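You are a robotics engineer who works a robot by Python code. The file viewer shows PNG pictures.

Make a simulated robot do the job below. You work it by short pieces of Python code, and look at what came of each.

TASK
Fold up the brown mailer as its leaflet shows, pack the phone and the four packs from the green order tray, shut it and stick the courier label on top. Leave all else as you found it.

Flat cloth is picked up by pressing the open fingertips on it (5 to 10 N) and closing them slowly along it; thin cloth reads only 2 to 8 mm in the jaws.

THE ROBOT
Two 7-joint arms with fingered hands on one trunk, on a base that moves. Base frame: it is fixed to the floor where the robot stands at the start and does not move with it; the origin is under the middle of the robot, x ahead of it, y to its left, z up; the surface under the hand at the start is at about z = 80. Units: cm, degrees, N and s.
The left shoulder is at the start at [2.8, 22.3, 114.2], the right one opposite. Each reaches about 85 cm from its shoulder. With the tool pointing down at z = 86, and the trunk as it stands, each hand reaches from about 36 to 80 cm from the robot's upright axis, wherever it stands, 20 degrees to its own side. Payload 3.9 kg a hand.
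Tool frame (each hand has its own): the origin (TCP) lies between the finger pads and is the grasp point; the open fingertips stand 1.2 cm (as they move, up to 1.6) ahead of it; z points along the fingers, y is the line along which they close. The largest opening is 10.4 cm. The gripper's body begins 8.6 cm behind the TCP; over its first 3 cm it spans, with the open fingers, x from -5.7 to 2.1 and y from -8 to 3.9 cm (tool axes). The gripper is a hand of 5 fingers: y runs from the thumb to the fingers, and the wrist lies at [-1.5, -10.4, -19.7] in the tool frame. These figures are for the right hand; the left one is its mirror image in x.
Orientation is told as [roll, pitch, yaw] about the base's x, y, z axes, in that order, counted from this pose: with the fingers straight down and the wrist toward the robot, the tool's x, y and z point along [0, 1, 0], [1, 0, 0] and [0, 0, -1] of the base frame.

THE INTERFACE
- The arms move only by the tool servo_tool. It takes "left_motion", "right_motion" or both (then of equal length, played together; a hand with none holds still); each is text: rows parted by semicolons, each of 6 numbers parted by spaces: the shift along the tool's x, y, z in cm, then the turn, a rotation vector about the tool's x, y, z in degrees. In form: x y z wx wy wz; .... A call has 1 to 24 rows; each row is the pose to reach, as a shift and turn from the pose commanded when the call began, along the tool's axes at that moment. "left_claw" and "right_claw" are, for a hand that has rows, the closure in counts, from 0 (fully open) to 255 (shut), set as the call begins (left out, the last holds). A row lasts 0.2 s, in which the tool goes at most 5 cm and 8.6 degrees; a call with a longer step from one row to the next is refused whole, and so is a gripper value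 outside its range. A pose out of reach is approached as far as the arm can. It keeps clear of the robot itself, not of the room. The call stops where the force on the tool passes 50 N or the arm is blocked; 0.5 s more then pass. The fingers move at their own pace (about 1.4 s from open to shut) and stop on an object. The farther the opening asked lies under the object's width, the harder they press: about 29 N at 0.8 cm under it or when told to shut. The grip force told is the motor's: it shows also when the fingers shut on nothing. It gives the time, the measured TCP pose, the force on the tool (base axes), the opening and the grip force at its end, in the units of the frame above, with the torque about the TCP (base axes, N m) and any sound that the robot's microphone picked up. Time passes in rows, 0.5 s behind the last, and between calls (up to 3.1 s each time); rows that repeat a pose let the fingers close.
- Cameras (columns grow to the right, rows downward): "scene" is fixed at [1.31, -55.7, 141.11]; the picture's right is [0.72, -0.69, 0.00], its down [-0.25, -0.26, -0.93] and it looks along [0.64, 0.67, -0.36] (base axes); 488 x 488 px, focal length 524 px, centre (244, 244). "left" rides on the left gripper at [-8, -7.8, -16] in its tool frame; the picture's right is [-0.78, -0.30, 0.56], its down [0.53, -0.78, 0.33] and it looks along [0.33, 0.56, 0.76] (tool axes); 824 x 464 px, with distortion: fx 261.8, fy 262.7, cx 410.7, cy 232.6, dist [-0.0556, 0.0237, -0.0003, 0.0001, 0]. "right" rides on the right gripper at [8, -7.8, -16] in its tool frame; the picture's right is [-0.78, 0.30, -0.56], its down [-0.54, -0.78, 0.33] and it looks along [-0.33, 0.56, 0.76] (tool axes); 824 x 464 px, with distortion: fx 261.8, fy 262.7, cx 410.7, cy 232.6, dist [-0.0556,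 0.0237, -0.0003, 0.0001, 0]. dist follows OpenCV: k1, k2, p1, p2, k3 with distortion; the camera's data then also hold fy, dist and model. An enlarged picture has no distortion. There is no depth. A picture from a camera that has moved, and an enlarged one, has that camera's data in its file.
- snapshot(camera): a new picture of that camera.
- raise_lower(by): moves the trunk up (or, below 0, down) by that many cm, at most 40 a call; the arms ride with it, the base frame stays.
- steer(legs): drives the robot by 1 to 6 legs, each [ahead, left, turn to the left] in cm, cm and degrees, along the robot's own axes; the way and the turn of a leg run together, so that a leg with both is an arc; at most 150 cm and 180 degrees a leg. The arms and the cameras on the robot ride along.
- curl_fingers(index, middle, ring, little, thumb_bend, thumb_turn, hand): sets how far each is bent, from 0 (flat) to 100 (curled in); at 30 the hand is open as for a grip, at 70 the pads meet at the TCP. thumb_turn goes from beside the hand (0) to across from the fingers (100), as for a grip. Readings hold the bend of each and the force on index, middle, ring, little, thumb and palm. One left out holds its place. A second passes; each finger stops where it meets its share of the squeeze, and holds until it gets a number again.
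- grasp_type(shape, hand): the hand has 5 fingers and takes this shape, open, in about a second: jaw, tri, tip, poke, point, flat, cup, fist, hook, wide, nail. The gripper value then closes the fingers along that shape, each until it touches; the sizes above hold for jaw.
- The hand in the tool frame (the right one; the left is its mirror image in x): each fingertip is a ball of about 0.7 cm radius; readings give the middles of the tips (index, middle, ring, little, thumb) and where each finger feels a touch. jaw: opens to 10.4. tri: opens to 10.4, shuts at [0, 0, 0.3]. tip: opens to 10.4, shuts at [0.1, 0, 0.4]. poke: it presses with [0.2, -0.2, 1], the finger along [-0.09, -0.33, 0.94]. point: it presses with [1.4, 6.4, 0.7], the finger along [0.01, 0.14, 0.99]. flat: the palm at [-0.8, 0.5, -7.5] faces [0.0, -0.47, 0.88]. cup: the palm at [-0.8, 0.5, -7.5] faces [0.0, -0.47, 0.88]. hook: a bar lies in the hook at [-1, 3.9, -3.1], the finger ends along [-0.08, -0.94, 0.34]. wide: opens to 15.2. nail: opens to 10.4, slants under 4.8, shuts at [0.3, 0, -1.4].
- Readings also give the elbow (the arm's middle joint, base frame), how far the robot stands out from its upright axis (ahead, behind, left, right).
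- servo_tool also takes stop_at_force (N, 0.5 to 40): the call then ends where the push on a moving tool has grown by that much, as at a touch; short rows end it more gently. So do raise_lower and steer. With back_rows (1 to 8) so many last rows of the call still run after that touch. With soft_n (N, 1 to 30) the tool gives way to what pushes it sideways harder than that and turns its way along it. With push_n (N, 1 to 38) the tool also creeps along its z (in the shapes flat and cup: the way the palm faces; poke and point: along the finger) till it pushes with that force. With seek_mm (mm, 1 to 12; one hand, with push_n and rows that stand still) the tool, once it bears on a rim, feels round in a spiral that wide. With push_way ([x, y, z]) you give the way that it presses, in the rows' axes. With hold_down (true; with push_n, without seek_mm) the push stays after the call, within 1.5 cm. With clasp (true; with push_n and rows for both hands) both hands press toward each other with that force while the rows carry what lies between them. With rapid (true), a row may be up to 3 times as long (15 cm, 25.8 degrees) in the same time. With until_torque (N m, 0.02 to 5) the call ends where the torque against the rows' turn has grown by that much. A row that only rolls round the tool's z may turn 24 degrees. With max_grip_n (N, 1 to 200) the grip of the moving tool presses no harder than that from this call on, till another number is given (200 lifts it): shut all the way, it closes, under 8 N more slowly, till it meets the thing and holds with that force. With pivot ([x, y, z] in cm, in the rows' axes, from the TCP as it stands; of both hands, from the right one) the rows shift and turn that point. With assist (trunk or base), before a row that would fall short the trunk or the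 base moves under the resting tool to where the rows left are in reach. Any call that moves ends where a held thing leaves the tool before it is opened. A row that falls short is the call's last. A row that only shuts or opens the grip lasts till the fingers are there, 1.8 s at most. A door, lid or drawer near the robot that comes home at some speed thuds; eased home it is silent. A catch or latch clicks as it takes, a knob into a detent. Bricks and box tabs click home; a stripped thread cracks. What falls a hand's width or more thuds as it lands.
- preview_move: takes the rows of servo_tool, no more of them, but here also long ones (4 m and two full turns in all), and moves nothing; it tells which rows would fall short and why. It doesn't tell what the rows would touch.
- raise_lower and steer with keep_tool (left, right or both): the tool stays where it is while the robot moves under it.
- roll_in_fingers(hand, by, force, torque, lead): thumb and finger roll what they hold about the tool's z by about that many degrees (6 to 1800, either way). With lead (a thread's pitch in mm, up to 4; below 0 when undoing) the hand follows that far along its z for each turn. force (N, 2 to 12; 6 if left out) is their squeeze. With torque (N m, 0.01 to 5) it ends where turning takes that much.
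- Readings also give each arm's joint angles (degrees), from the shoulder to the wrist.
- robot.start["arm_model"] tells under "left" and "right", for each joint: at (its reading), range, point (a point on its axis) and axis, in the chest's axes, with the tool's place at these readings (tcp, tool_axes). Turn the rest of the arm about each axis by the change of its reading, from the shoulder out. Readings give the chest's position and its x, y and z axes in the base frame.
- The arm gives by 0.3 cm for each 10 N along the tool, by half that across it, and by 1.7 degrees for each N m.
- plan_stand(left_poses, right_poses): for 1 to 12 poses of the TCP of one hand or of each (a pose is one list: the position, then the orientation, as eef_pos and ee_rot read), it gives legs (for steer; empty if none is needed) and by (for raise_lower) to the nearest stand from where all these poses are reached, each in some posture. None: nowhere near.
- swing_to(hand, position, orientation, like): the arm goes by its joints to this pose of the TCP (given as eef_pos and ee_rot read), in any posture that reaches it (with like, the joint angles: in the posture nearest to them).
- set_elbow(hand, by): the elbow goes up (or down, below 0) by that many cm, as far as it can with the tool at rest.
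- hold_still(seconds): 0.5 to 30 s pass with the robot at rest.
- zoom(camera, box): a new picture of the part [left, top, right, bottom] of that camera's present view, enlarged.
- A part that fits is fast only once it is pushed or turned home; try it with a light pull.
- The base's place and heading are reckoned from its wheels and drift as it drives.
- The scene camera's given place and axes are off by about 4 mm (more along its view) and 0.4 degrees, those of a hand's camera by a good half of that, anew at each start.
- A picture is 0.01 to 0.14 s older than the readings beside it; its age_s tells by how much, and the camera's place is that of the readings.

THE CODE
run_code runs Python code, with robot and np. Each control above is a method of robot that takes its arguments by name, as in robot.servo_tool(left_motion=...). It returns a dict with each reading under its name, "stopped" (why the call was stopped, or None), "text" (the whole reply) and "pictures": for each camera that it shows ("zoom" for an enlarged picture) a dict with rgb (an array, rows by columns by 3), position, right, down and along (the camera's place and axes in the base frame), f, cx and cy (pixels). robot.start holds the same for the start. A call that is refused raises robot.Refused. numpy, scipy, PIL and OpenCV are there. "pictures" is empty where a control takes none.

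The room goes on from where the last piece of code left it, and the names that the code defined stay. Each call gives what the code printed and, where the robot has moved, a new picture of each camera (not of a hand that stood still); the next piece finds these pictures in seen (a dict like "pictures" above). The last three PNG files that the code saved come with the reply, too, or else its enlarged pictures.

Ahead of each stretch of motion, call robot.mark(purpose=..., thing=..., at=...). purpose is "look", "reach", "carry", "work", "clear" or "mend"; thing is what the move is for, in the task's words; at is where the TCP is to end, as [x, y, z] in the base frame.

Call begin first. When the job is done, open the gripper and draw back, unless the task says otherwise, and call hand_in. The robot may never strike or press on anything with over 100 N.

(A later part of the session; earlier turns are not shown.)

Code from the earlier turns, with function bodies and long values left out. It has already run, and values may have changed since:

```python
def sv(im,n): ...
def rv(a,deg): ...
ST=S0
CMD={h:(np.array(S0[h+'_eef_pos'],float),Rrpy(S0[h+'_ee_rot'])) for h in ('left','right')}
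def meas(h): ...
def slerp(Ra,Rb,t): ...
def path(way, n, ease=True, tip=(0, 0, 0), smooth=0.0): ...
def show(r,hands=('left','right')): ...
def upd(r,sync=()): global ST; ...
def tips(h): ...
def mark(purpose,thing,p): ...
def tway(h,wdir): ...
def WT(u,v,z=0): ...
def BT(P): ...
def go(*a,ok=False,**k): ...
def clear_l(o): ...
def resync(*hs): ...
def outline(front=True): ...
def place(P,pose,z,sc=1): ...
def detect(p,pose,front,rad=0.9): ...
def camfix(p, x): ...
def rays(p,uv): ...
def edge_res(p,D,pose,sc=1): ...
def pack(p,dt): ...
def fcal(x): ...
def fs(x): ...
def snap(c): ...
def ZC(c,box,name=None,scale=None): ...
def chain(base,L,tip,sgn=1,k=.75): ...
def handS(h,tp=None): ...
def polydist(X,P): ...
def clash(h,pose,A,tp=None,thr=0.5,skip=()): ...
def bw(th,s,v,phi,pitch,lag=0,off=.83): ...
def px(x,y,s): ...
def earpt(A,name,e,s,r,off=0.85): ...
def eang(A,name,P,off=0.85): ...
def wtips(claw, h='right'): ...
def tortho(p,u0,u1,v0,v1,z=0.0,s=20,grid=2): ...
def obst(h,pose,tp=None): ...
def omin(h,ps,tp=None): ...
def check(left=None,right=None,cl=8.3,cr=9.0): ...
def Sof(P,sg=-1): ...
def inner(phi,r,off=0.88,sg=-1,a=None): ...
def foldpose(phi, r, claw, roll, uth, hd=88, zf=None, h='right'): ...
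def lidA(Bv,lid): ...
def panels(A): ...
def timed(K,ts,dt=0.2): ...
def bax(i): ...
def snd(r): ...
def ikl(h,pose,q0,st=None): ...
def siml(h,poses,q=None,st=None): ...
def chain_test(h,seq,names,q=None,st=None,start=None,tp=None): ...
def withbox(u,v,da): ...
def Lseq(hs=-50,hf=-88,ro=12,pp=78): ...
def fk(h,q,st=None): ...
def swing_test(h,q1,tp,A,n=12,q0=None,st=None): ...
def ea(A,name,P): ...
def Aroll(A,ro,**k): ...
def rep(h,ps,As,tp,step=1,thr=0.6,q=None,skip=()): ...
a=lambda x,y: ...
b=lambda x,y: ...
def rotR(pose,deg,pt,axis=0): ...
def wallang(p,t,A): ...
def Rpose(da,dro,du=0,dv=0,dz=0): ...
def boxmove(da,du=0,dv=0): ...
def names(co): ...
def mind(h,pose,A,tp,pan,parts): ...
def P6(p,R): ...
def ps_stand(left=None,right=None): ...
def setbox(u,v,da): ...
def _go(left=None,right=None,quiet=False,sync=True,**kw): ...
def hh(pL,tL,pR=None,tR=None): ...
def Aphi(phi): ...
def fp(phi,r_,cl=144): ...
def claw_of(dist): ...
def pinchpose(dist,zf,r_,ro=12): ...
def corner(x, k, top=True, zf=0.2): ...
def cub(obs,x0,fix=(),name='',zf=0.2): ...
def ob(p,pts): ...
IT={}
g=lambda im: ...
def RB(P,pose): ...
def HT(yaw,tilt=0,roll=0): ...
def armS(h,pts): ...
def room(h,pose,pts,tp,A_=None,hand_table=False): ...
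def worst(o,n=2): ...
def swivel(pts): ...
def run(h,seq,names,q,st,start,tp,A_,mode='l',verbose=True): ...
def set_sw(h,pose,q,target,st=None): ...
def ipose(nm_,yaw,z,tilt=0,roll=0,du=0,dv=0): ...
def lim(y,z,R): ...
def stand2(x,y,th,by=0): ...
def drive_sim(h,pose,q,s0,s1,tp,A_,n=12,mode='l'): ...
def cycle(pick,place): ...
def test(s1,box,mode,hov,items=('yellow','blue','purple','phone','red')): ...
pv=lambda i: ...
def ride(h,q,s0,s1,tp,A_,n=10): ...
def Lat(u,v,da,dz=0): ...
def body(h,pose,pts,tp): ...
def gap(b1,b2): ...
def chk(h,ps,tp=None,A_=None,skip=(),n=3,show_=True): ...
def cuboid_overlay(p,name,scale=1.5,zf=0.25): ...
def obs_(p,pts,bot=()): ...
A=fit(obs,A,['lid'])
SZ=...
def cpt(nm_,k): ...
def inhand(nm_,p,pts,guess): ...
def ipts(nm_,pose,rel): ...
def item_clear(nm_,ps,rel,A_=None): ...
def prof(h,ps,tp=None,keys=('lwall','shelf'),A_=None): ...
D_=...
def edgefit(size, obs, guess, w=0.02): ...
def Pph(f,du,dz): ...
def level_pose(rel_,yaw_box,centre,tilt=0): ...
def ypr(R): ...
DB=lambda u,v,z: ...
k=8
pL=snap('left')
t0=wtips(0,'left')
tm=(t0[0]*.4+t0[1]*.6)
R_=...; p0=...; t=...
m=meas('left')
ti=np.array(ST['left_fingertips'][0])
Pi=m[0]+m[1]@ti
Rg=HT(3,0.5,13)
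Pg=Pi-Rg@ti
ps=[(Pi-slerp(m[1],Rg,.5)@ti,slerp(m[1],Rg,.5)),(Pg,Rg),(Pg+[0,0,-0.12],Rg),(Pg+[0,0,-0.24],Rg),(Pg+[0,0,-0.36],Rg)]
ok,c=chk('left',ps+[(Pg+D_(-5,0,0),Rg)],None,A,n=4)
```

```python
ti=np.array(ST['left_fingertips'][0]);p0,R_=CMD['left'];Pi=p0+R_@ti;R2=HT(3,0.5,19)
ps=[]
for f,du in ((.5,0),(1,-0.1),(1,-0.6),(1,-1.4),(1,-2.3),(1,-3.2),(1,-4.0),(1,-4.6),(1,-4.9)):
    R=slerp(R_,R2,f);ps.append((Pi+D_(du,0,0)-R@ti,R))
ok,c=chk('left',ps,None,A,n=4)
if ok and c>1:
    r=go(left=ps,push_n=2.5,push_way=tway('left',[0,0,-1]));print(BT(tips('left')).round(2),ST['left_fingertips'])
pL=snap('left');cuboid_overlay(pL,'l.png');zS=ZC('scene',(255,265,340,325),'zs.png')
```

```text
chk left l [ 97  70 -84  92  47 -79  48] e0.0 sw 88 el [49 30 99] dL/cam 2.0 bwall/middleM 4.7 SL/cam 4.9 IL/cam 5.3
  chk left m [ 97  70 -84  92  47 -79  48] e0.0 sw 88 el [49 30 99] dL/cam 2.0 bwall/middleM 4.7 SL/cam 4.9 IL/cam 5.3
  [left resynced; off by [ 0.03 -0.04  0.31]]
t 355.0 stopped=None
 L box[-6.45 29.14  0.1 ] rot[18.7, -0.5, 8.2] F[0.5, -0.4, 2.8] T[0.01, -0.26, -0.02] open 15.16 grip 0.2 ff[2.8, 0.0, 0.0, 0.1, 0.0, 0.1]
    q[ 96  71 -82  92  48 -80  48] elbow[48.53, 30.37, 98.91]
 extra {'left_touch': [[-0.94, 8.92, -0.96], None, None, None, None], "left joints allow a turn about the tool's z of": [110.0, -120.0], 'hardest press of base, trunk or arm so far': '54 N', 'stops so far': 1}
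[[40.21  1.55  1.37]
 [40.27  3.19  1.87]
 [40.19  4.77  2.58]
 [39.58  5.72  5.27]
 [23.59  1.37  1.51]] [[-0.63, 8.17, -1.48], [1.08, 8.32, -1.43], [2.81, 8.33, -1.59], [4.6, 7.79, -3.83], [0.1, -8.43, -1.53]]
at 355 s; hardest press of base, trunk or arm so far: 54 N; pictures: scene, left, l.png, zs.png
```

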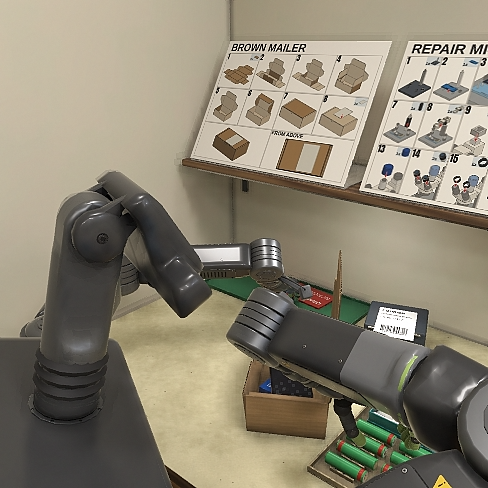

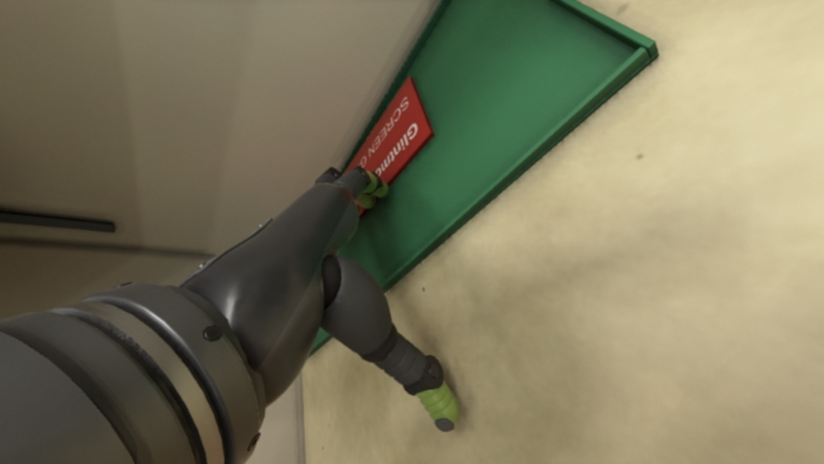

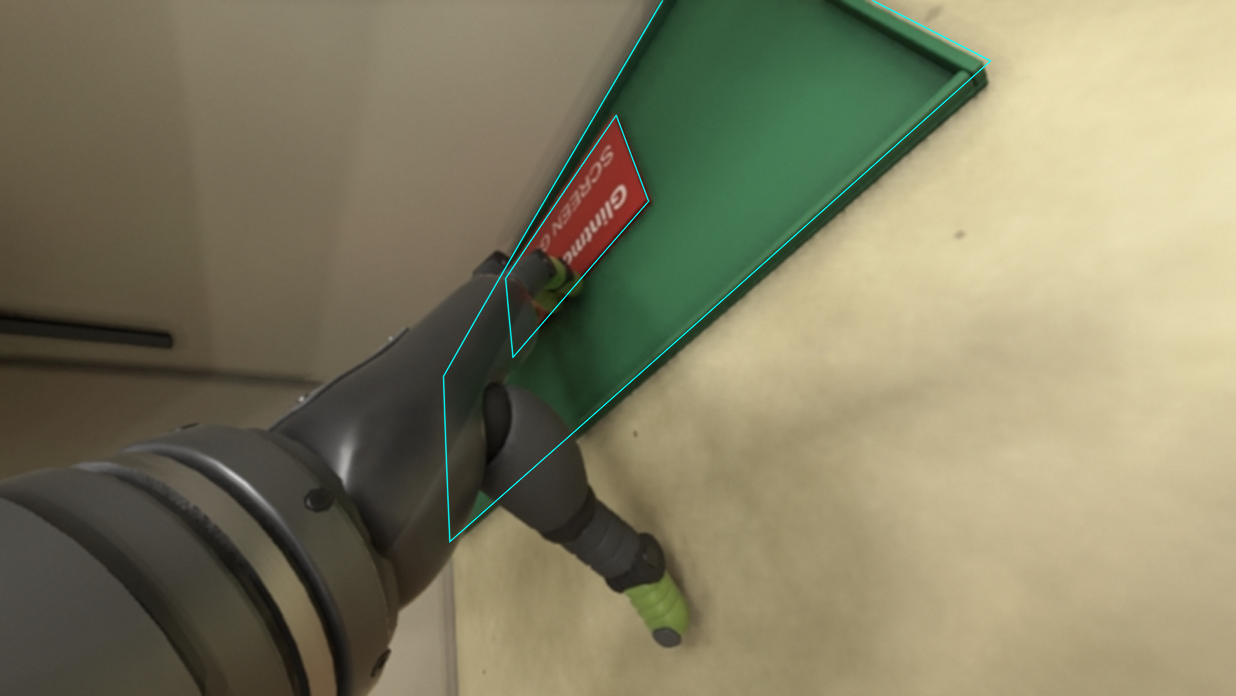

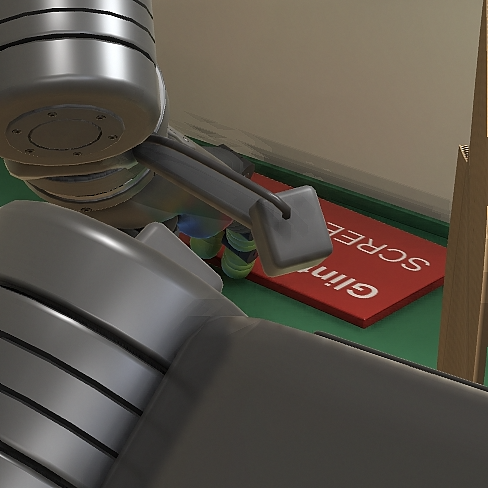

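```python
t0=np.array([[-0.6,8.35,-1.42],[1.08,8.28,-1.32],[2.81,8.33,-1.59],[4.6,7.79,-3.83],[0.1,-8.43,-1.53]])
c0=CMD['left'];Rg=HT(-4,-3.5,3);Pg=WT(48.7,-4.3,2.35)-Rg@t0[1];print(BT(Pg),BT(Pg+t0@Rg.T).round(2))
way=[c0,(c0[0]+D_(0.3,-0.2,1.0),slerp(c0[1],Rg,.2)),((c0[0]+Pg)/2+D_(0,0,1.0),slerp(c0[1],Rg,.7)),(Pg,Rg)]
ps=path(way,8,smooth=.2)
print([BT(p+t0@R.T)[[0,1,4],2].round(1).tolist() for p,R in ps])
ok,c=chk('left',ps+[(Pg+[0,0,-1.2],Rg)],t0,A,n=4)
if ok and c>0.5:
    mark('mend','red pack (screen guard)',Pg+[0,0,-1.2])
    r=go(left=ps);print(BT(tips('left')).round(2),ST['left_fingertips'])
    zL=ZC('left',(320,130,480,260),'z.png');zS=ZC('scene',(295,275,345,315),'zs.png')
    im=tortho(zL,42,52,-11,1,z=0.8,s=60,grid=1);im=np.clip(im.astype(float)*1.5,0,255).astype(np.uint8);sv(im,'o.png')
```

```text
[40.30291903 -4.75136892  1.48253404] [[48.66 -5.98  2.36]
 [48.7  -4.3   2.35]
 [48.89 -2.6   2.71]
 [48.6  -0.9   5.07]
 [32.   -4.18  3.53]]
[[1.8, 2.2, 2.1], [2.3, 2.6, 2.7], [2.5, 2.7, 3.1], [2.7, 2.8, 3.5], [2.7, 2.8, 3.7], [2.5, 2.6, 3.6], [2.4, 2.5, 3.6], [2.4, 2.3, 3.5]]
  chk left l [ 97  55 -77  60  64 -66  29] e0.0 sw 81 el [54 23 98] bwall/middleM 1.0 dL/cam 2.2 shelf/wrist 3.9 lid/cam 5.8
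  chk left m [ 97  55 -77  60  64 -66  29] e0.0 sw 81 el [54 23 98] bwall/middleM 1.0 dL/cam 2.2 shelf/wrist 3.9 lid/cam 5.8
  [left off [ 0.09  0.08 -0.16] 0.3 deg]
t 357.1 stopped=None
 L box[ 3.77 32.8   1.32] rot[2.9, 3.8, 1.3] F[0.4, -0.6, 0.1] T[0.01, -0.01, -0.02] open 15.16 grip 0.0 ff[0.0, 0.1, 0.0, 0.0, 0.0, 0.1]
    q[ 97  55 -75  61  64 -69  28] elbow[54.13, 23.55, 98.64]
 extra {"left joints allow a turn about the tool's z of": [50.0, -70.0], 'hardest press of base, trunk or arm so far': '54 N', 'stops so far': 1}
[[48.58 -5.96  2.1 ]
 [48.85 -4.25  2.25]
 [49.   -2.54  2.49]
 [48.73 -0.84  4.85]
 [32.11 -4.09  3.41]] [[-0.65, 8.18, -1.36], [1.08, 8.32, -1.43], [2.81, 8.33, -1.59], [4.6, 7.79, -3.83], [0.1, -8.43, -1.53]]
at 357 s; hardest press of base, trunk or arm so far: 54 N; pictures: scene, left, z.png, zs.png, o.png
```

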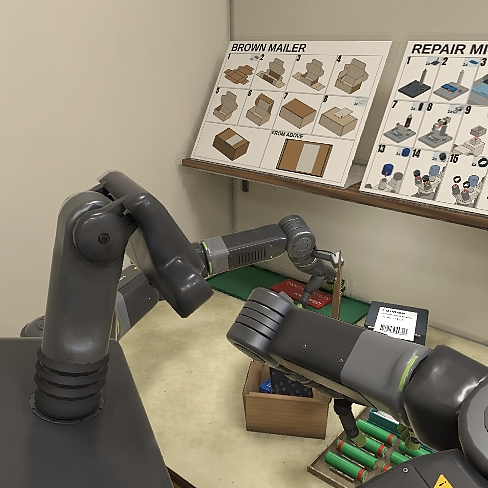

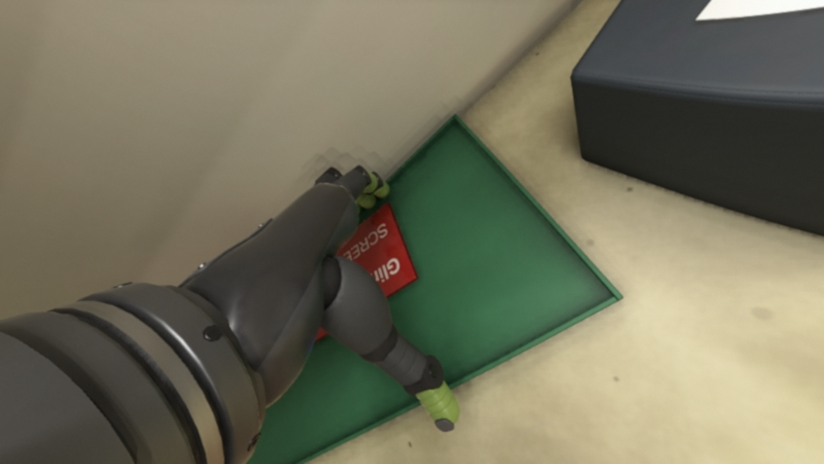

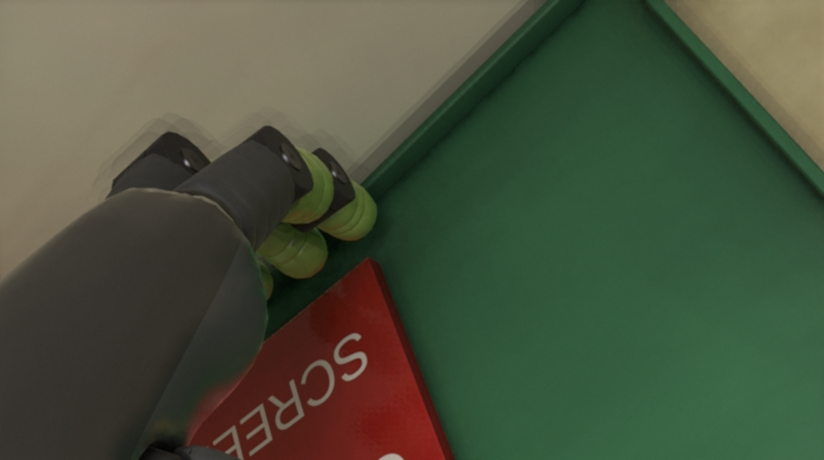

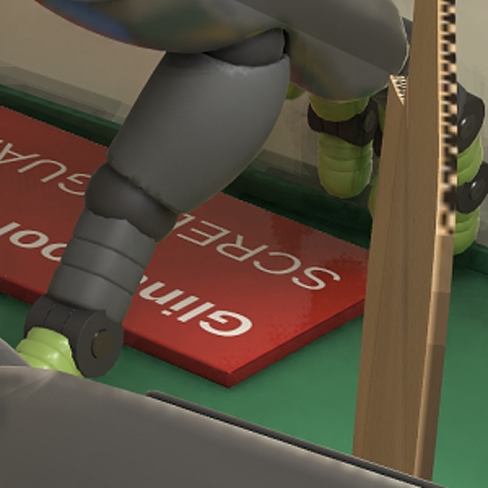

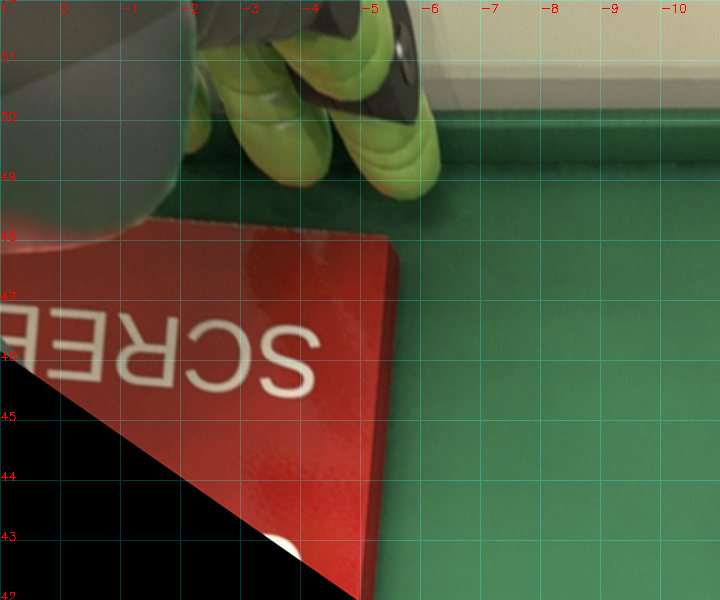

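```python
p0,R_=CMD['left']
r=go(left=[(p0+D_(0.08,0.1,-z),R_) for z in (0.45,0.8,1.0,1.15,1.3,1.45,1.6)],stop_at_force=3);print(BT(tips('left')).round(2),ST['left_fingertips'])
m=meas('left');print([BT(m[0]+m[1]@np.array(t)).round(2) for t in ST['left_touch'] if t is not None] if 'left_touch' in r else None)
zL=ZC('left',(320,130,480,260),'z.png')
```

```text
[left resynced; off by [0.07 0.2  0.22]]
t 359.1 stopped=stopped in row 7 (left hand): the force on the tool changed by as much as was asked; the commanded pose now lies on the row's line, as far along as the tool got
 L box[ 3.61 32.97  0.1 ] rot[2.9, 3.3, 1.3] F[0.3, -0.8, 1.8] T[-0.01, -0.13, -0.05] open 15.19 grip 0.1 ff[0.0, 1.3, 0.0, 0.0, 0.0, 0.0]
    q[ 97  56 -77  61  64 -66  29] elbow[54.01, 23.82, 98.58]
 extra {'left_touch': [None, [0.74, 8.72, -0.71], None, None, None], "left joints allow a turn about the tool's z of": [50.0, -70.0], 'hardest press of base, trunk or arm so far': '54 N', 'stops so far': 1, 'stopped in row 7 (left hand)': "the force on the tool changed by as much as was asked; the commanded pose now lies on the row's line, as far along as the tool got"}
[[48.65 -5.74  0.95]
 [48.96 -3.97  0.95]
 [49.06 -2.31  1.35]
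 [48.77 -0.61  3.7 ]
 [32.17 -3.86  2.12]] [[-0.65, 8.18, -1.36], [1.13, 8.37, -1.28], [2.81, 8.33, -1.59], [4.6, 7.79, -3.83], [0.1, -8.43, -1.53]]
[array([49.25, -4.35,  0.34])]
at 359 s; hardest press of base, trunk or arm so far: 54 N; pictures: scene, left, z.png
```

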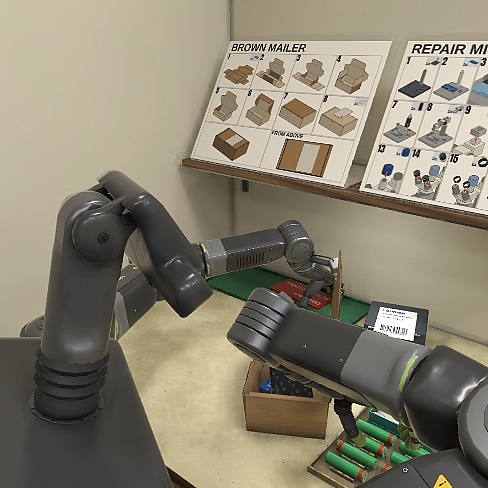

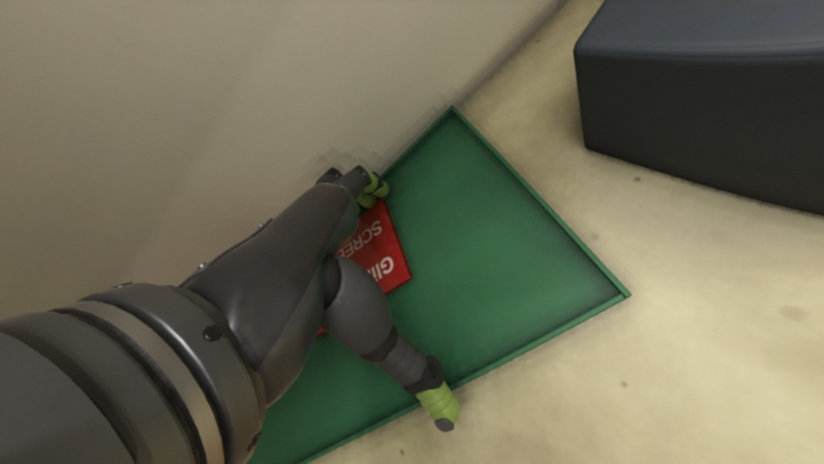

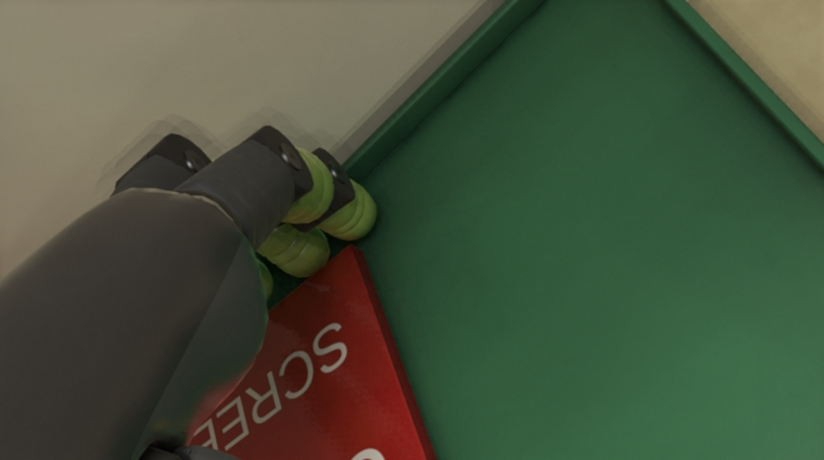

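```python
tm=np.array(ST['left_fingertips'][1]);p0,R_=CMD['left'];Pm=p0+R_@tm
ps=[]
for f in (.04,.12,.24,.38,.53,.68,.82,.93,1):
    R=rv([0,0,1],-14*f)@R_;ps.append((Pm+D_(-4.9*f,0.9*f+0.7*f*f,-0.05)-R@tm,R))
ok,c=chk('left',ps,None,A,n=4)
if ok and c>0.5:
    mark('work','red pack (screen guard)',ps[-1][0])
    r=go(left=ps,push_n=1.8,push_way=tway('left',[0,0,-1]));print(BT(tips('left')).round(2))
pL=snap('left');zS=ZC('scene',(255,265,340,325),'zs.png')
im=tortho(pL,30,52,-12,14,z=0.65,s=30,grid=1);im=np.clip(im.astype(float)*1.3,0,255).astype(np.uint8);sv(im,'o.png')
```

```text
chk left l [ 94  68 -75  74  74 -62  15] e0.0 sw 83 el [50 29 98] bwall/middleM 1.0 bwall/ringM 2.7 dL/cam 2.9 bwall/little 4.7
  chk left m [ 94  68 -75  74  74 -62  15] e0.0 sw 83 el [50 29 98] bwall/middleM 1.0 bwall/ringM 2.7 dL/cam 2.9 bwall/little 4.7
  [left resynced; off by [-0.23 -0.05  0.13]]
t 361.3 stopped=None
 L box[-2.08 30.57  0.18] rot[3.1, 3.5, -12.9] F[1.1, -0.1, 2.0] T[-0.01, -0.13, -0.01] open 15.18 grip 0.0 ff[0.1, 1.9, 0.1, 0.1, 0.1, 0.0]
    q[ 93  68 -74  75  73 -63  15] elbow[49.57, 29.4, 98.35]
 extra {'left_touch': [None, [0.68, 8.62, -0.71], None, None, None], "left joints allow a turn about the tool's z of": [60.0, -110.0], 'hardest press of base, trunk or arm so far': '54 N', 'stops so far': 1}
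[[43.08 -4.07  1.  ]
 [43.69 -2.39  1.01]
 [44.32 -0.85  1.41]
 [44.46  0.86  3.77]
 [27.57  1.79  2.22]]
at 361 s; hardest press of base, trunk or arm so far: 54 N; pictures: scene, left, zs.png, o.png
```

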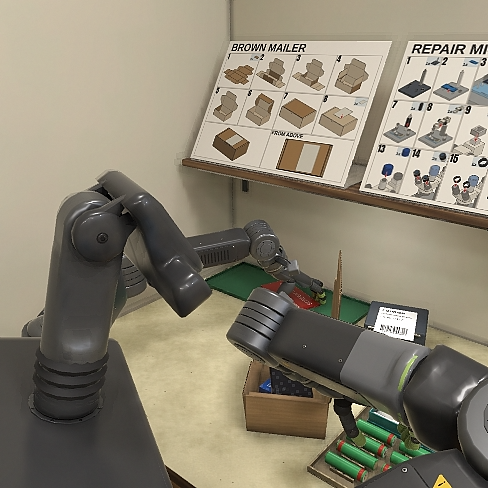

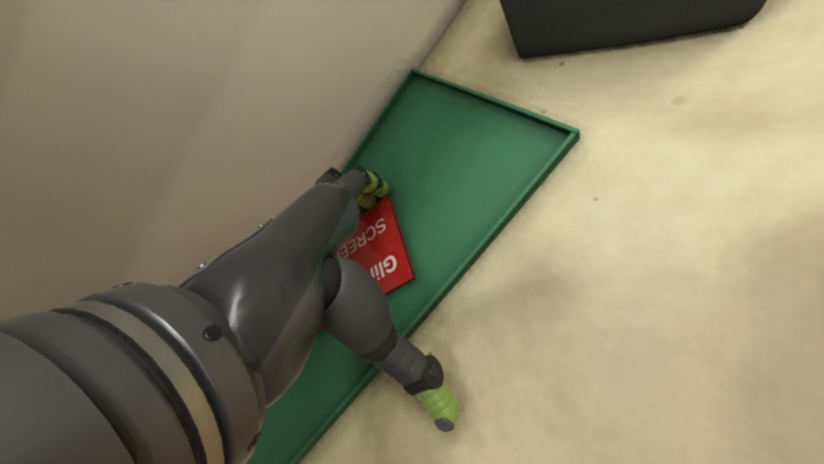

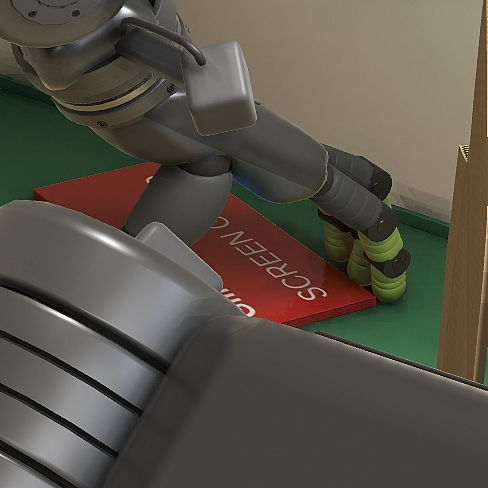

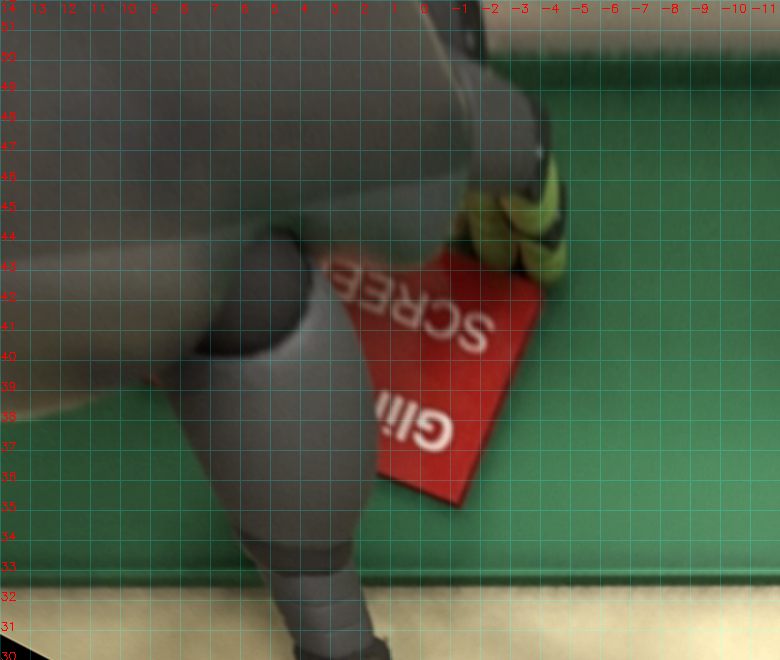

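```python
IT['red']=np.array([41.8,4.7,-21.9,7.75,15.95,0.64]);SZ['red']=(7.75,15.95,0.37)
p0,R_=CMD['left'];Rg=HT(-22,0,0);Pg=WT(41.8,4.7,0)
way=[(p0,R_),(p0+D_(0.9,0.2,1.6),R_),(Pg+[0,0,3.3],Rg)]
ps=path(way,6,smooth=.1)
ok,c=chk('left',ps+[(Pg+[0,0,1.3],Rg)],wtips(83,'left'),A,n=4)
if ok and c>0.5:
    mark('reach','red pack (screen guard)',Pg+[0,0,1.3])
    r=go(left=ps)
    r=robot.grasp_type(shape='tri',hand='left');upd(r);show(r,['left']);print(ST['left_fingertips'],BT(tips('left')).round(2))
    pL=snap('left');cuboid_overlay(pL,'l.png')
    zL=ZC('left',(330,150,630,410),'z.png')
    im=tortho(zL,30,52,-8,16,z=0.65,s=30,grid=1);im=np.clip(im.astype(float)*1.3,0,255).astype(np.uint8);sv(im,'o.png')
```

```text
chk left l [ 95  61 -69  46  86 -60 -14] e0.0 sw 76 el [52 26 98] bwall/ringM 1.3 shelf/wrist 2.8 dL/cam 6.7 lwall/elbow 7.7
  chk left m [ 95  61 -69  46  86 -60 -14] e0.0 sw 76 el [52 26 98] bwall/ringM 1.3 shelf/wrist 2.8 dL/cam 6.7 lwall/elbow 7.7
  [left off [-0.3  -0.36  0.03] 0.7 deg]
t 363.0 stopped=None
 L box[-3.44 38.38  3.33] rot[0.3, 0.2, -17.4] F[-16.9, -6.8, 2.0] T[0.25, -0.65, -0.33] open 15.18 grip 0.0 ff[0.0, 0.4, 3.0, 14.6, 0.0, 0.0]
    q[ 96  60 -67  46  84 -63 -14] elbow[52.31, 26.02, 98.84]
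 extra {'left_touch': [None, [1.43, 9.52, -2.89], [3.09, 8.68, -1.66], [4.72, 7.93, -3.07], None], "left joints allow a turn about the tool's z of": [20.0, -90.0], 'hardest press of base, trunk or arm so far': '54 N', 'stops so far': 1}
t 363.9 stopped=None
 L box[-3.46 38.95  3.28] rot[-0.1, 0.3, -16.5] F[0.1, 0.6, 0.0] T[0.03, -0.04, 0.01] open 9.66 grip 0.1 ff[0.0, 0.0, 0.0, 0.1, 0.0, 0.0]
    q[ 97  60 -67  46  84 -64 -13] elbow[52.58, 25.98, 98.91]
 extra {'hardest press of base, trunk or arm so far': '54 N', 'stops so far': 1}
[[-0.73, 5.95, 0.23], [0.9, 6.01, 0.3], [2.6, -0.67, -5.31], [3.65, -0.81, -5.48], [-0.1, -5.97, 0.07]] [[47.21  1.81  3.02]
 [47.87  3.3   2.95]
 [42.32  7.35  8.59]
 [42.58  8.38  8.76]
 [36.37  6.81  3.24]]
at 365 s; hardest press of base, trunk or arm so far: 54 N; pictures: scene, left, l.png, z.png, o.png
```

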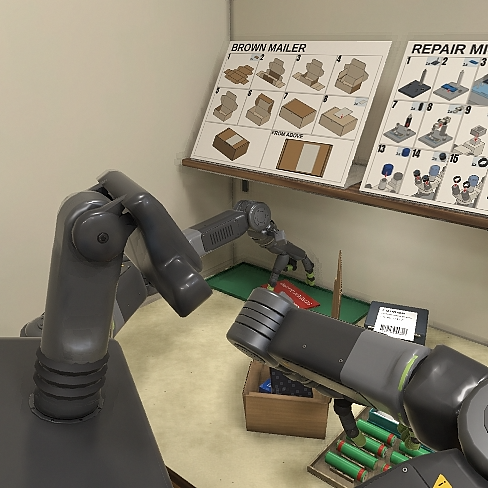

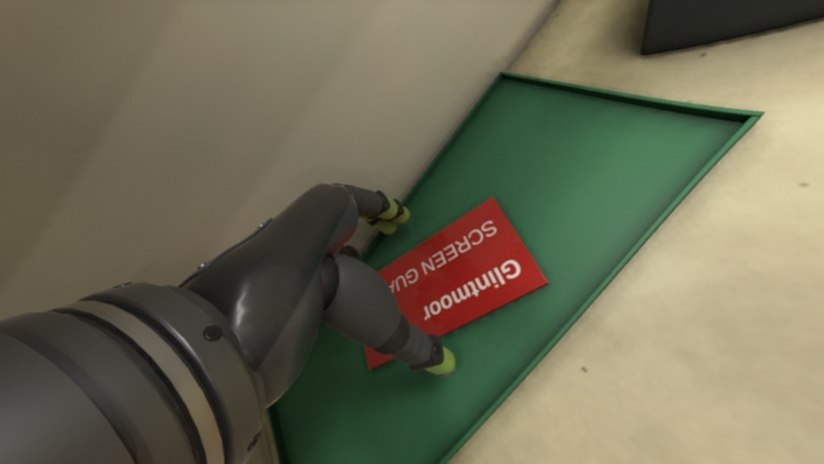

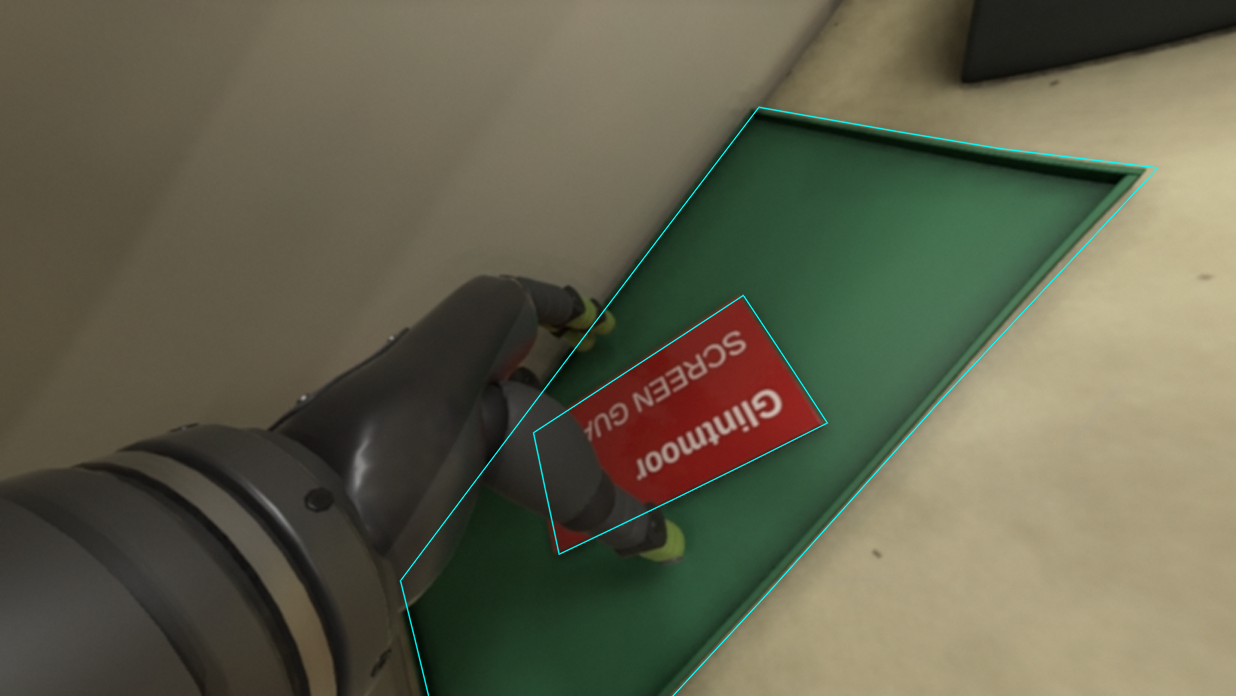

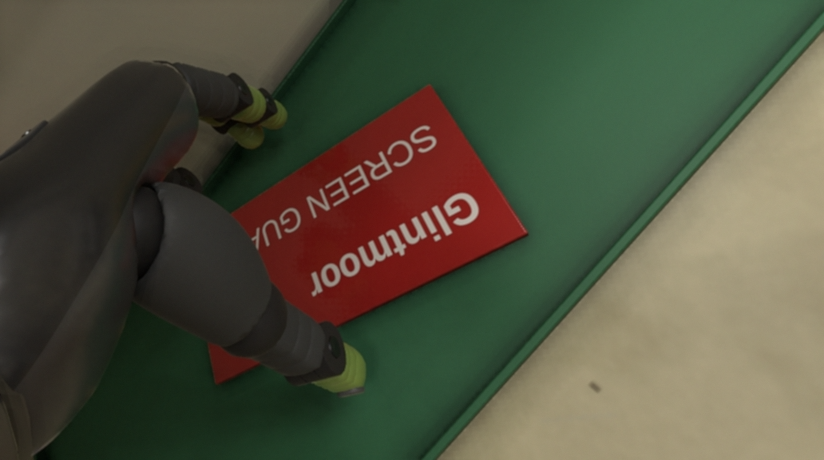

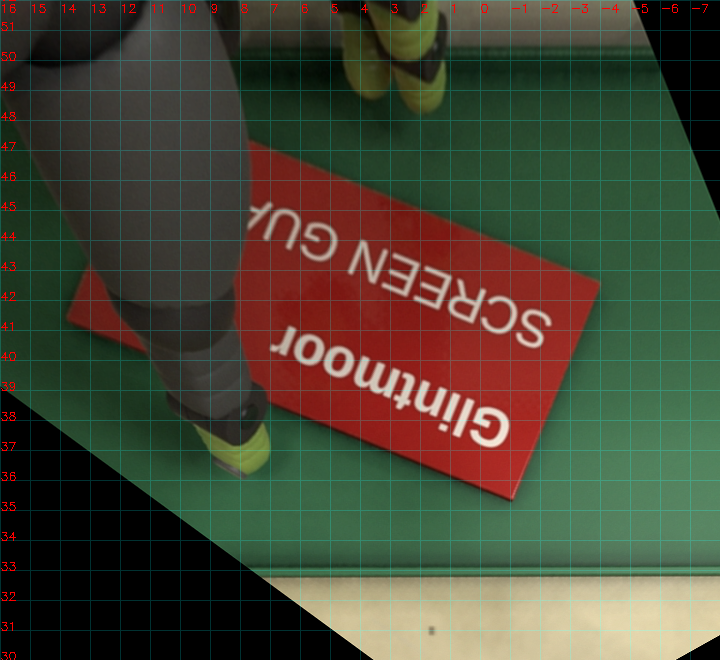

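```python
IT['red']=np.array([41.98,4.9,-22.1,7.75,15.95,0.64])
Rg=HT(-22,2.3,1);Pg=WT(41.95,4.9,0);p0,R_=CMD['left']
ps=[(Pg+[0,0,2.8],slerp(R_,Rg,.6))]+[(Pg+[0,0,z],Rg) for z in (2.3,1.9,1.65,1.5,1.35,1.2,1.1)]
ok,c=chk('left',ps,None,A,n=4)
if ok and c>0.5:
    r=go(left=ps,left_claw=36,stop_at_force=3);print(ST['left_fingertips'],BT(tips('left')).round(2))
    t=BT(tips('left'))
    if t[[0,1,4],2].max()<1.3:
        p0,R_=CMD['left']
        r=go(left=[(p0,R_)]*8,left_claw=255,max_grip_n=5,push_n=3.5,push_way=tway('left',[0,0,-1]),ok=True);print(ST['left_fingertips'],BT(tips('left')).round(2))
zL=ZC('left',(350,180,530,400),'z.png');zS=ZC('scene',(260,265,330,320),'zs.png')
```

```text
chk left l [ 92  63 -67  50  84 -57 -12] e0.0 sw 76 el [52 27 98] bwall/middleM 1.7 shelf/wrist 3.5 lwall/elbow 9.7 table/elbow 10.4
  chk left m [ 92  63 -67  50  84 -57 -12] e0.0 sw 76 el [52 27 98] bwall/middleM 1.7 shelf/wrist 3.5 lwall/elbow 9.7 table/elbow 10.4
  [left resynced; off by [0.24 0.1  0.33]]
t 369.0 stopped=stopped in row 7 (left hand): the force on the tool changed by as much as was asked; the commanded pose now lies on the row's line, as far along as the tool got
 L box[-3.58 39.31  1.43] rot[0.9, -1.7, -16.5] F[0.2, -0.8, 0.2] T[0.03, 0.0, 0.01] open 8.83 grip 0.1 ff[0.0, 0.1, 0.1, 0.1, 0.3, 0.1]
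    q[ 93  62 -67  48  84 -59 -13] elbow[51.79, 26.76, 98.16]
 extra {"left joints allow a turn about the tool's z of": [20.0, -100.0], 'hardest press of base, trunk or arm so far': '54 N', 'stops so far': 1, 'stopped in row 7 (left hand)': "the force on the tool changed by as much as was asked; the commanded pose now lies on the row's line, as far along as the tool got"}
[[-0.91, 5.25, 0.41], [0.82, 5.21, 0.36], [2.49, -0.64, -5.51], [3.63, -0.89, -6.18], [-0.06, -5.24, 0.35]] [[46.75  2.19  1.16]
 [47.35  3.81  1.24]
 [42.34  7.51  6.96]
 [42.51  8.66  7.64]
 [37.33  6.86  0.92]]
  [left resynced; off by [-0.16 -0.06  0.13]]
t 372.0 stopped=None
 L box[-3.63 39.15  1.56] rot[0.9, -1.9, -16.5] F[-0.6, -0.4, 5.2] T[0.01, 0.05, 0.0] open 6.41 grip 4.9 ff[1.7, 4.6, 0.0, 0.1, 5.0, 0.1]
    q[ 93  62 -66  49  84 -59 -13] elbow[51.51, 26.76, 97.94]
 extra {'left_mean force': [-1.17, 0.46, 4.29], 'left_touch': [[-0.93, 3.7, 1.0], [0.77, 3.97, 1.11], None, None, [-0.04, -3.84, 0.82]], 'right_mean force': [-0.13, 0.04, 0.06], "left joints allow a turn about the tool's z of": [20.0, -100.0], 'hardest press of base, trunk or arm so far': '54 N', 'stops so far': 1}
[[-0.79, 3.76, 0.41], [0.86, 4.05, 0.41], [2.55, -0.52, -6.41], [3.77, -0.6, -6.92], [0.0, -4.12, 0.24]] [[45.25  2.81  1.26]
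 [46.13  4.23  1.3 ]
 [42.26  7.48  7.99]
 [42.62  8.64  8.51]
 [38.22  6.46  1.18]]
at 372 s; hardest press of base, trunk or arm so far: 54 N; pictures: scene, left, z.png, zs.png
```

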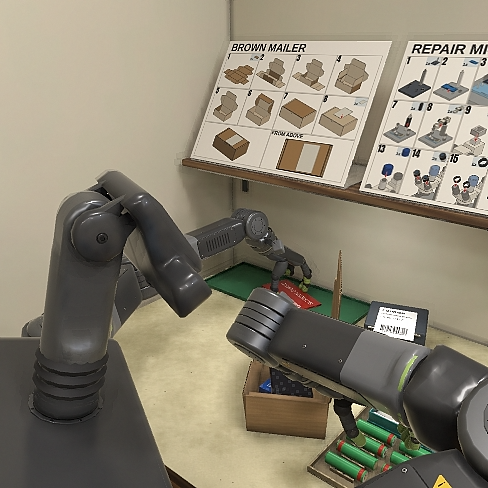

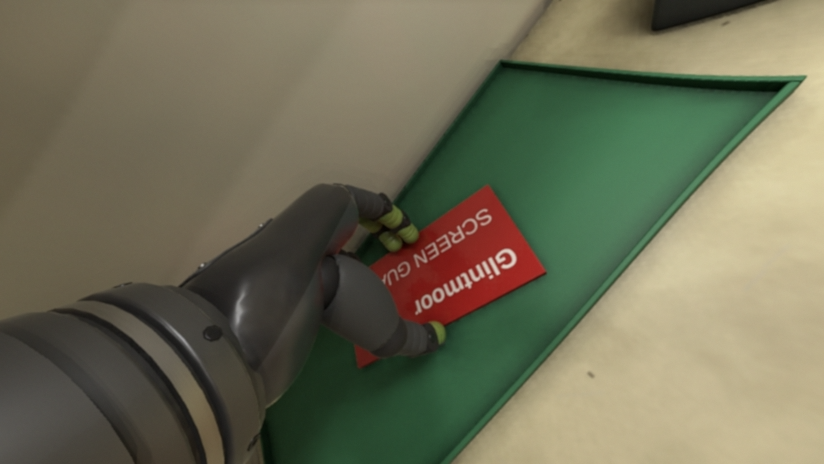

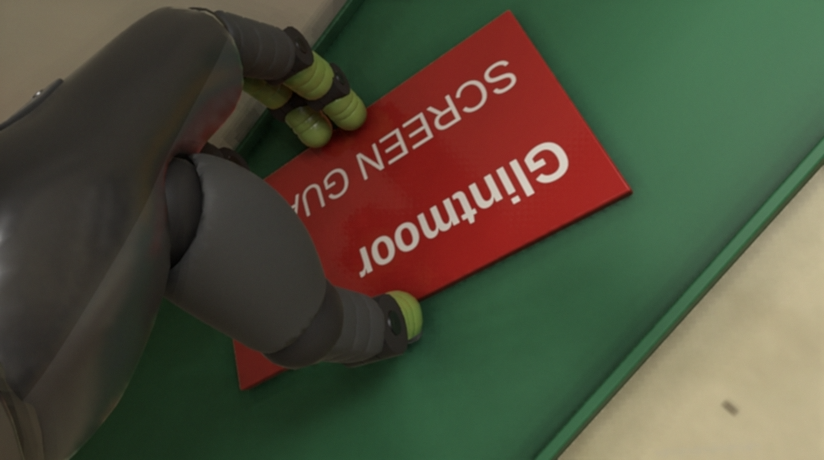

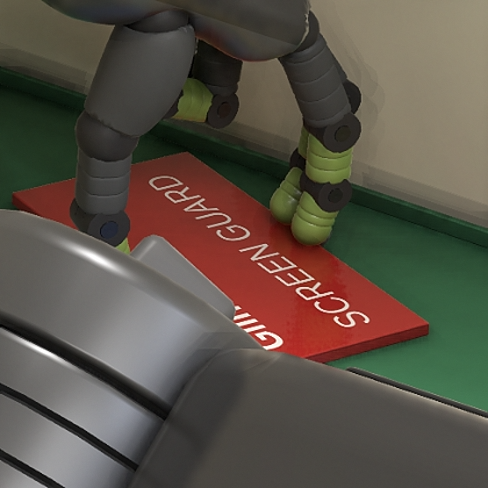

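```python
p0,R_=CMD['left'];dy=R_@[0,0.0,0]
mark('mend','red pack (screen guard)',p0+[0,0,-0.3])
r=go(left=[(p0+[0,0,z],R_) for z in (0.2,0.3,0.3,0.15,0.0,-0.12,-0.24,-0.36)],left_claw=50,stop_at_force=None) if False else None
r=go(left=[(p0+[0,0,z],R_) for z in (0.2,0.3,0.3)],left_claw=50);print(ST['left_fingertips'],BT(tips('left')).round(2))
p0,R_=CMD['left']
r=go(left=[(p0+[0,0,-z],R_) for z in (0.2,0.35,0.5,0.65,0.8)],stop_at_force=3);print(ST['left_fingertips'],BT(tips('left')).round(2))
p0,R_=CMD['left'];PT0=(p0.copy(),R_.copy())
if BT(tips('left'))[4,2]<1.12:
    r=go(left=[(p0+[0,0,-z],R_) for z in (0.35,0.7,0.7,0.7)]);print(ST['left_fingertips'],BT(tips('left')).round(2))
zL=ZC('left',(350,180,530,400),'z.png')
```

```text
[left off [ 0.08  0.01 -0.02] 0.1 deg]
t 373.0 stopped=None
 L box[-3.59 39.22  1.84] rot[0.9, -1.8, -16.5] F[-0.1, -0.9, 0.4] T[0.0, -0.01, 0.02] open 8.19 grip 0.1 ff[0.0, 0.1, 0.0, 0.0, 0.0, 0.1]
    q[ 93  62 -66  49  84 -59 -12] elbow[51.51, 26.76, 97.94]
 extra {"left joints allow a turn about the tool's z of": [20.0, -100.0], 'hardest press of base, trunk or arm so far': '54 N', 'stops so far': 1}
[[-0.94, 4.83, 0.41], [0.92, 4.79, 0.39], [2.48, -0.69, -6.08], [3.73, -0.65, -6.7], [0.0, -4.98, 0.31]] [[46.27  2.27  1.57]
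 [46.92  4.02  1.62]
 [42.18  7.48  7.93]
 [42.66  8.62  8.57]
 [37.5   6.78  1.37]]
  [left resynced; off by [ 0.27 -0.07  0.33]]
t 374.5 stopped=stopped in row 5 (left hand): the force on the tool changed by as much as was asked; the commanded pose now lies on the row's line, as far along as the tool got
 L box[-3.41 39.33  1.39] rot[0.9, -1.7, -16.6] F[-0.3, -0.5, -0.3] T[0.01, 0.01, 0.0] open 8.28 grip 0.0 ff[0.0, 0.1, 0.0, 0.1, 0.2, 0.0]
    q[ 93  62 -66  48  84 -59 -13] elbow[51.91, 26.96, 98.05]
 extra {"left joints allow a turn about the tool's z of": [20.0, -90.0], 'hardest press of base, trunk or arm so far': '54 N', 'stops so far': 1, 'stopped in row 5 (left hand)': "the force on the tool changed by as much as was asked; the commanded pose now lies on the row's line, as far along as the tool got"}
[[-0.89, 4.94, 0.48], [0.91, 4.89, 0.41], [2.51, -0.73, -5.55], [3.57, -0.82, -6.21], [0.0, -4.98, 0.31]] [[46.57  2.18  1.04]
 [47.19  3.87  1.14]
 [42.37  7.42  6.95]
 [42.66  8.43  7.63]
 [37.69  6.69  0.93]]
  [left off [-0.18  0.03  0.78] 0.5 deg]
t 375.8 stopped=None
 L box[-3.54 39.2   1.47] rot[0.7, -1.3, -16.5] F[3.5, -0.5, 10.8] T[0.18, 0.62, -0.02] open 8.22 grip 0.1 ff[0.0, 0.0, 0.0, 0.0, 12.3, 0.0]
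    q[ 93  61 -66  47  84 -59 -13] elbow[52.24, 26.5, 98.06]
 extra {'left_mean force': [2.45, -0.51, 12.02], 'left_touch': [None, None, None, None, [-0.27, -5.57, 0.87]], 'right_mean force': [-0.03, 0.11, 0.18], "left joints allow a turn about the tool's z of": [20.0, -100.0], 'hardest press of base, trunk or arm so far': '54 N', 'stops so far': 1}
[[-0.89, 4.94, 0.48], [0.91, 4.89, 0.41], [2.51, -0.73, -5.55], [3.57, -0.82, -6.21], [0.08, -4.97, 0.26]] [[46.39  2.23  1.09]
 [47.01  3.92  1.18]
 [42.23  7.47  7.03]
 [42.52  8.49  7.7 ]
 [37.54  6.8   1.1 ]]
at 376 s; hardest press of base, trunk or arm so far: 54 N; pictures: scene, left, z.png
```

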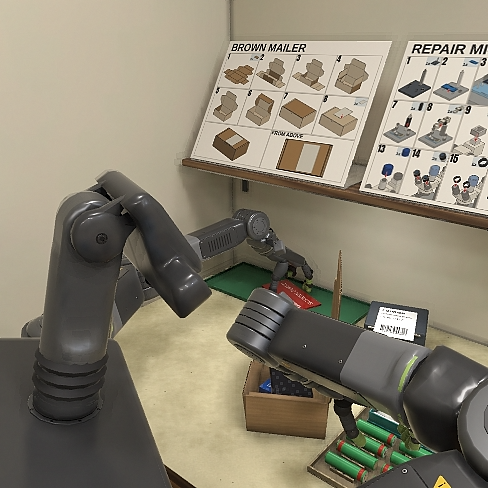

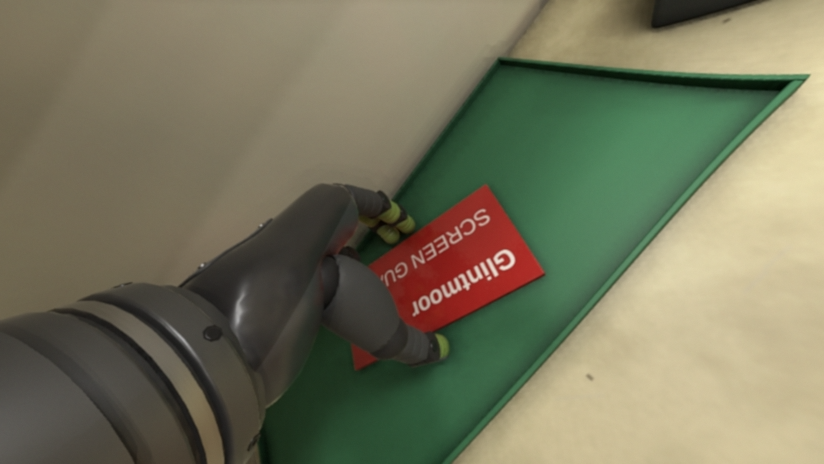

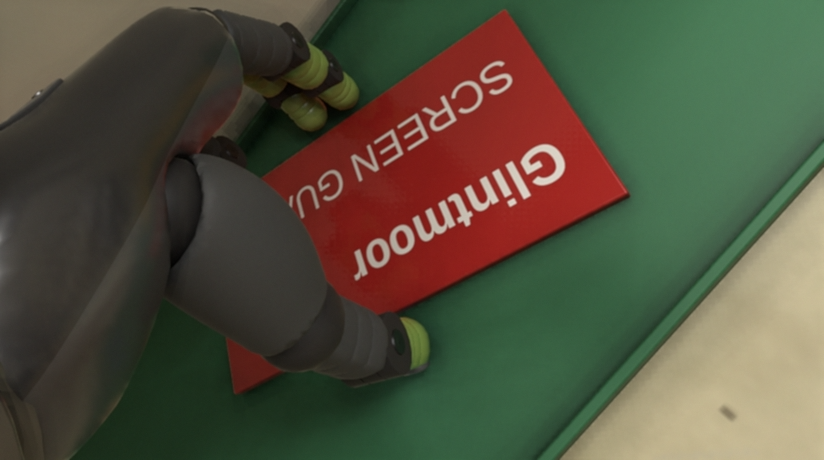

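```python
p0,R_=CMD['left'];tt=np.array([0,-4.9,0.9]);Pt=p0+R_@tt
R2=HT(-22,0.2,0.6);p2=Pt-R2@tt+[0,0,0.1]
r=go(left=[(p2,R2)]*2,quiet=False);print(ST['left_fingertips'],BT(tips('left')).round(2))
r=go(left=[(p2,R2)]*6,left_claw=255,max_grip_n=4,ok=True);print(ST['left_fingertips'],BT(tips('left')).round(2))
zL=ZC('left',(350,180,530,400),'z.png')
```

```text
[left off [-0.04 -0.02  0.63] 0.4 deg]
t 376.5 stopped=None
 L box[-3.39 39.29  1.29] rot[0.4, -0.5, -17.0] F[1.8, 0.1, 11.4] T[0.05, 0.2, -0.06] open 8.38 grip 0.0 ff[0.0, 3.8, 0.0, 0.0, 6.9, 0.1]
    q[ 93  60 -66  45  84 -60 -15] elbow[52.43, 25.71, 98.18]
 extra {'left_touch': [None, [0.85, 5.02, 1.23], None, None, [-0.29, -5.63, 0.98]], "left joints allow a turn about the tool's z of": [20.0, -90.0], 'hardest press of base, trunk or arm so far': '54 N', 'stops so far': 1}
[[-0.89, 4.94, 0.48], [0.91, 4.89, 0.41], [2.51, -0.73, -5.55], [3.57, -0.82, -6.21], [0.03, -5.01, 0.33]] [[46.52  2.11  0.85]
 [47.15  3.79  0.93]
 [42.49  7.38  6.85]
 [42.8   8.39  7.52]
 [37.65  6.72  0.92]]
  [left off [-0.04 -0.06  0.63] 0.6 deg]
t 378.2 stopped=None
 L box[-3.36 39.26  1.29] rot[0.4, -0.8, -16.9] F[1.2, 0.3, 11.3] T[0.05, 0.15, 0.0] open 7.31 grip 4.0 ff[1.4, 4.3, 0.0, 0.0, 7.6, 0.0]
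    q[ 93  60 -66  45  84 -60 -15] elbow[52.25, 25.93, 97.83]
 extra {'left_mean force': [0.59, 0.03, 10.91], 'left_touch': [[-1.07, 3.92, 0.91], [0.92, 3.91, 1.11], None, None, [-0.23, -5.2, 0.92]], 'right_mean force': [-0.11, 0.03, -0.12], "left joints allow a turn about the tool's z of": [20.0, -90.0], 'hardest press of base, trunk or arm so far': '54 N', 'stops so far': 1}
[[-0.95, 4.16, 0.41], [0.94, 4.13, 0.2], [2.51, -0.66, -5.82], [3.61, -0.78, -6.38], [0.01, -4.9, 0.32]] [[45.77  2.31  0.93]
 [46.45  4.07  1.15]
 [42.52  7.33  7.12]
 [42.81  8.39  7.68]
 [37.74  6.62  0.9 ]]
at 378 s; hardest press of base, trunk or arm so far: 54 N; pictures: scene, left, z.png
```

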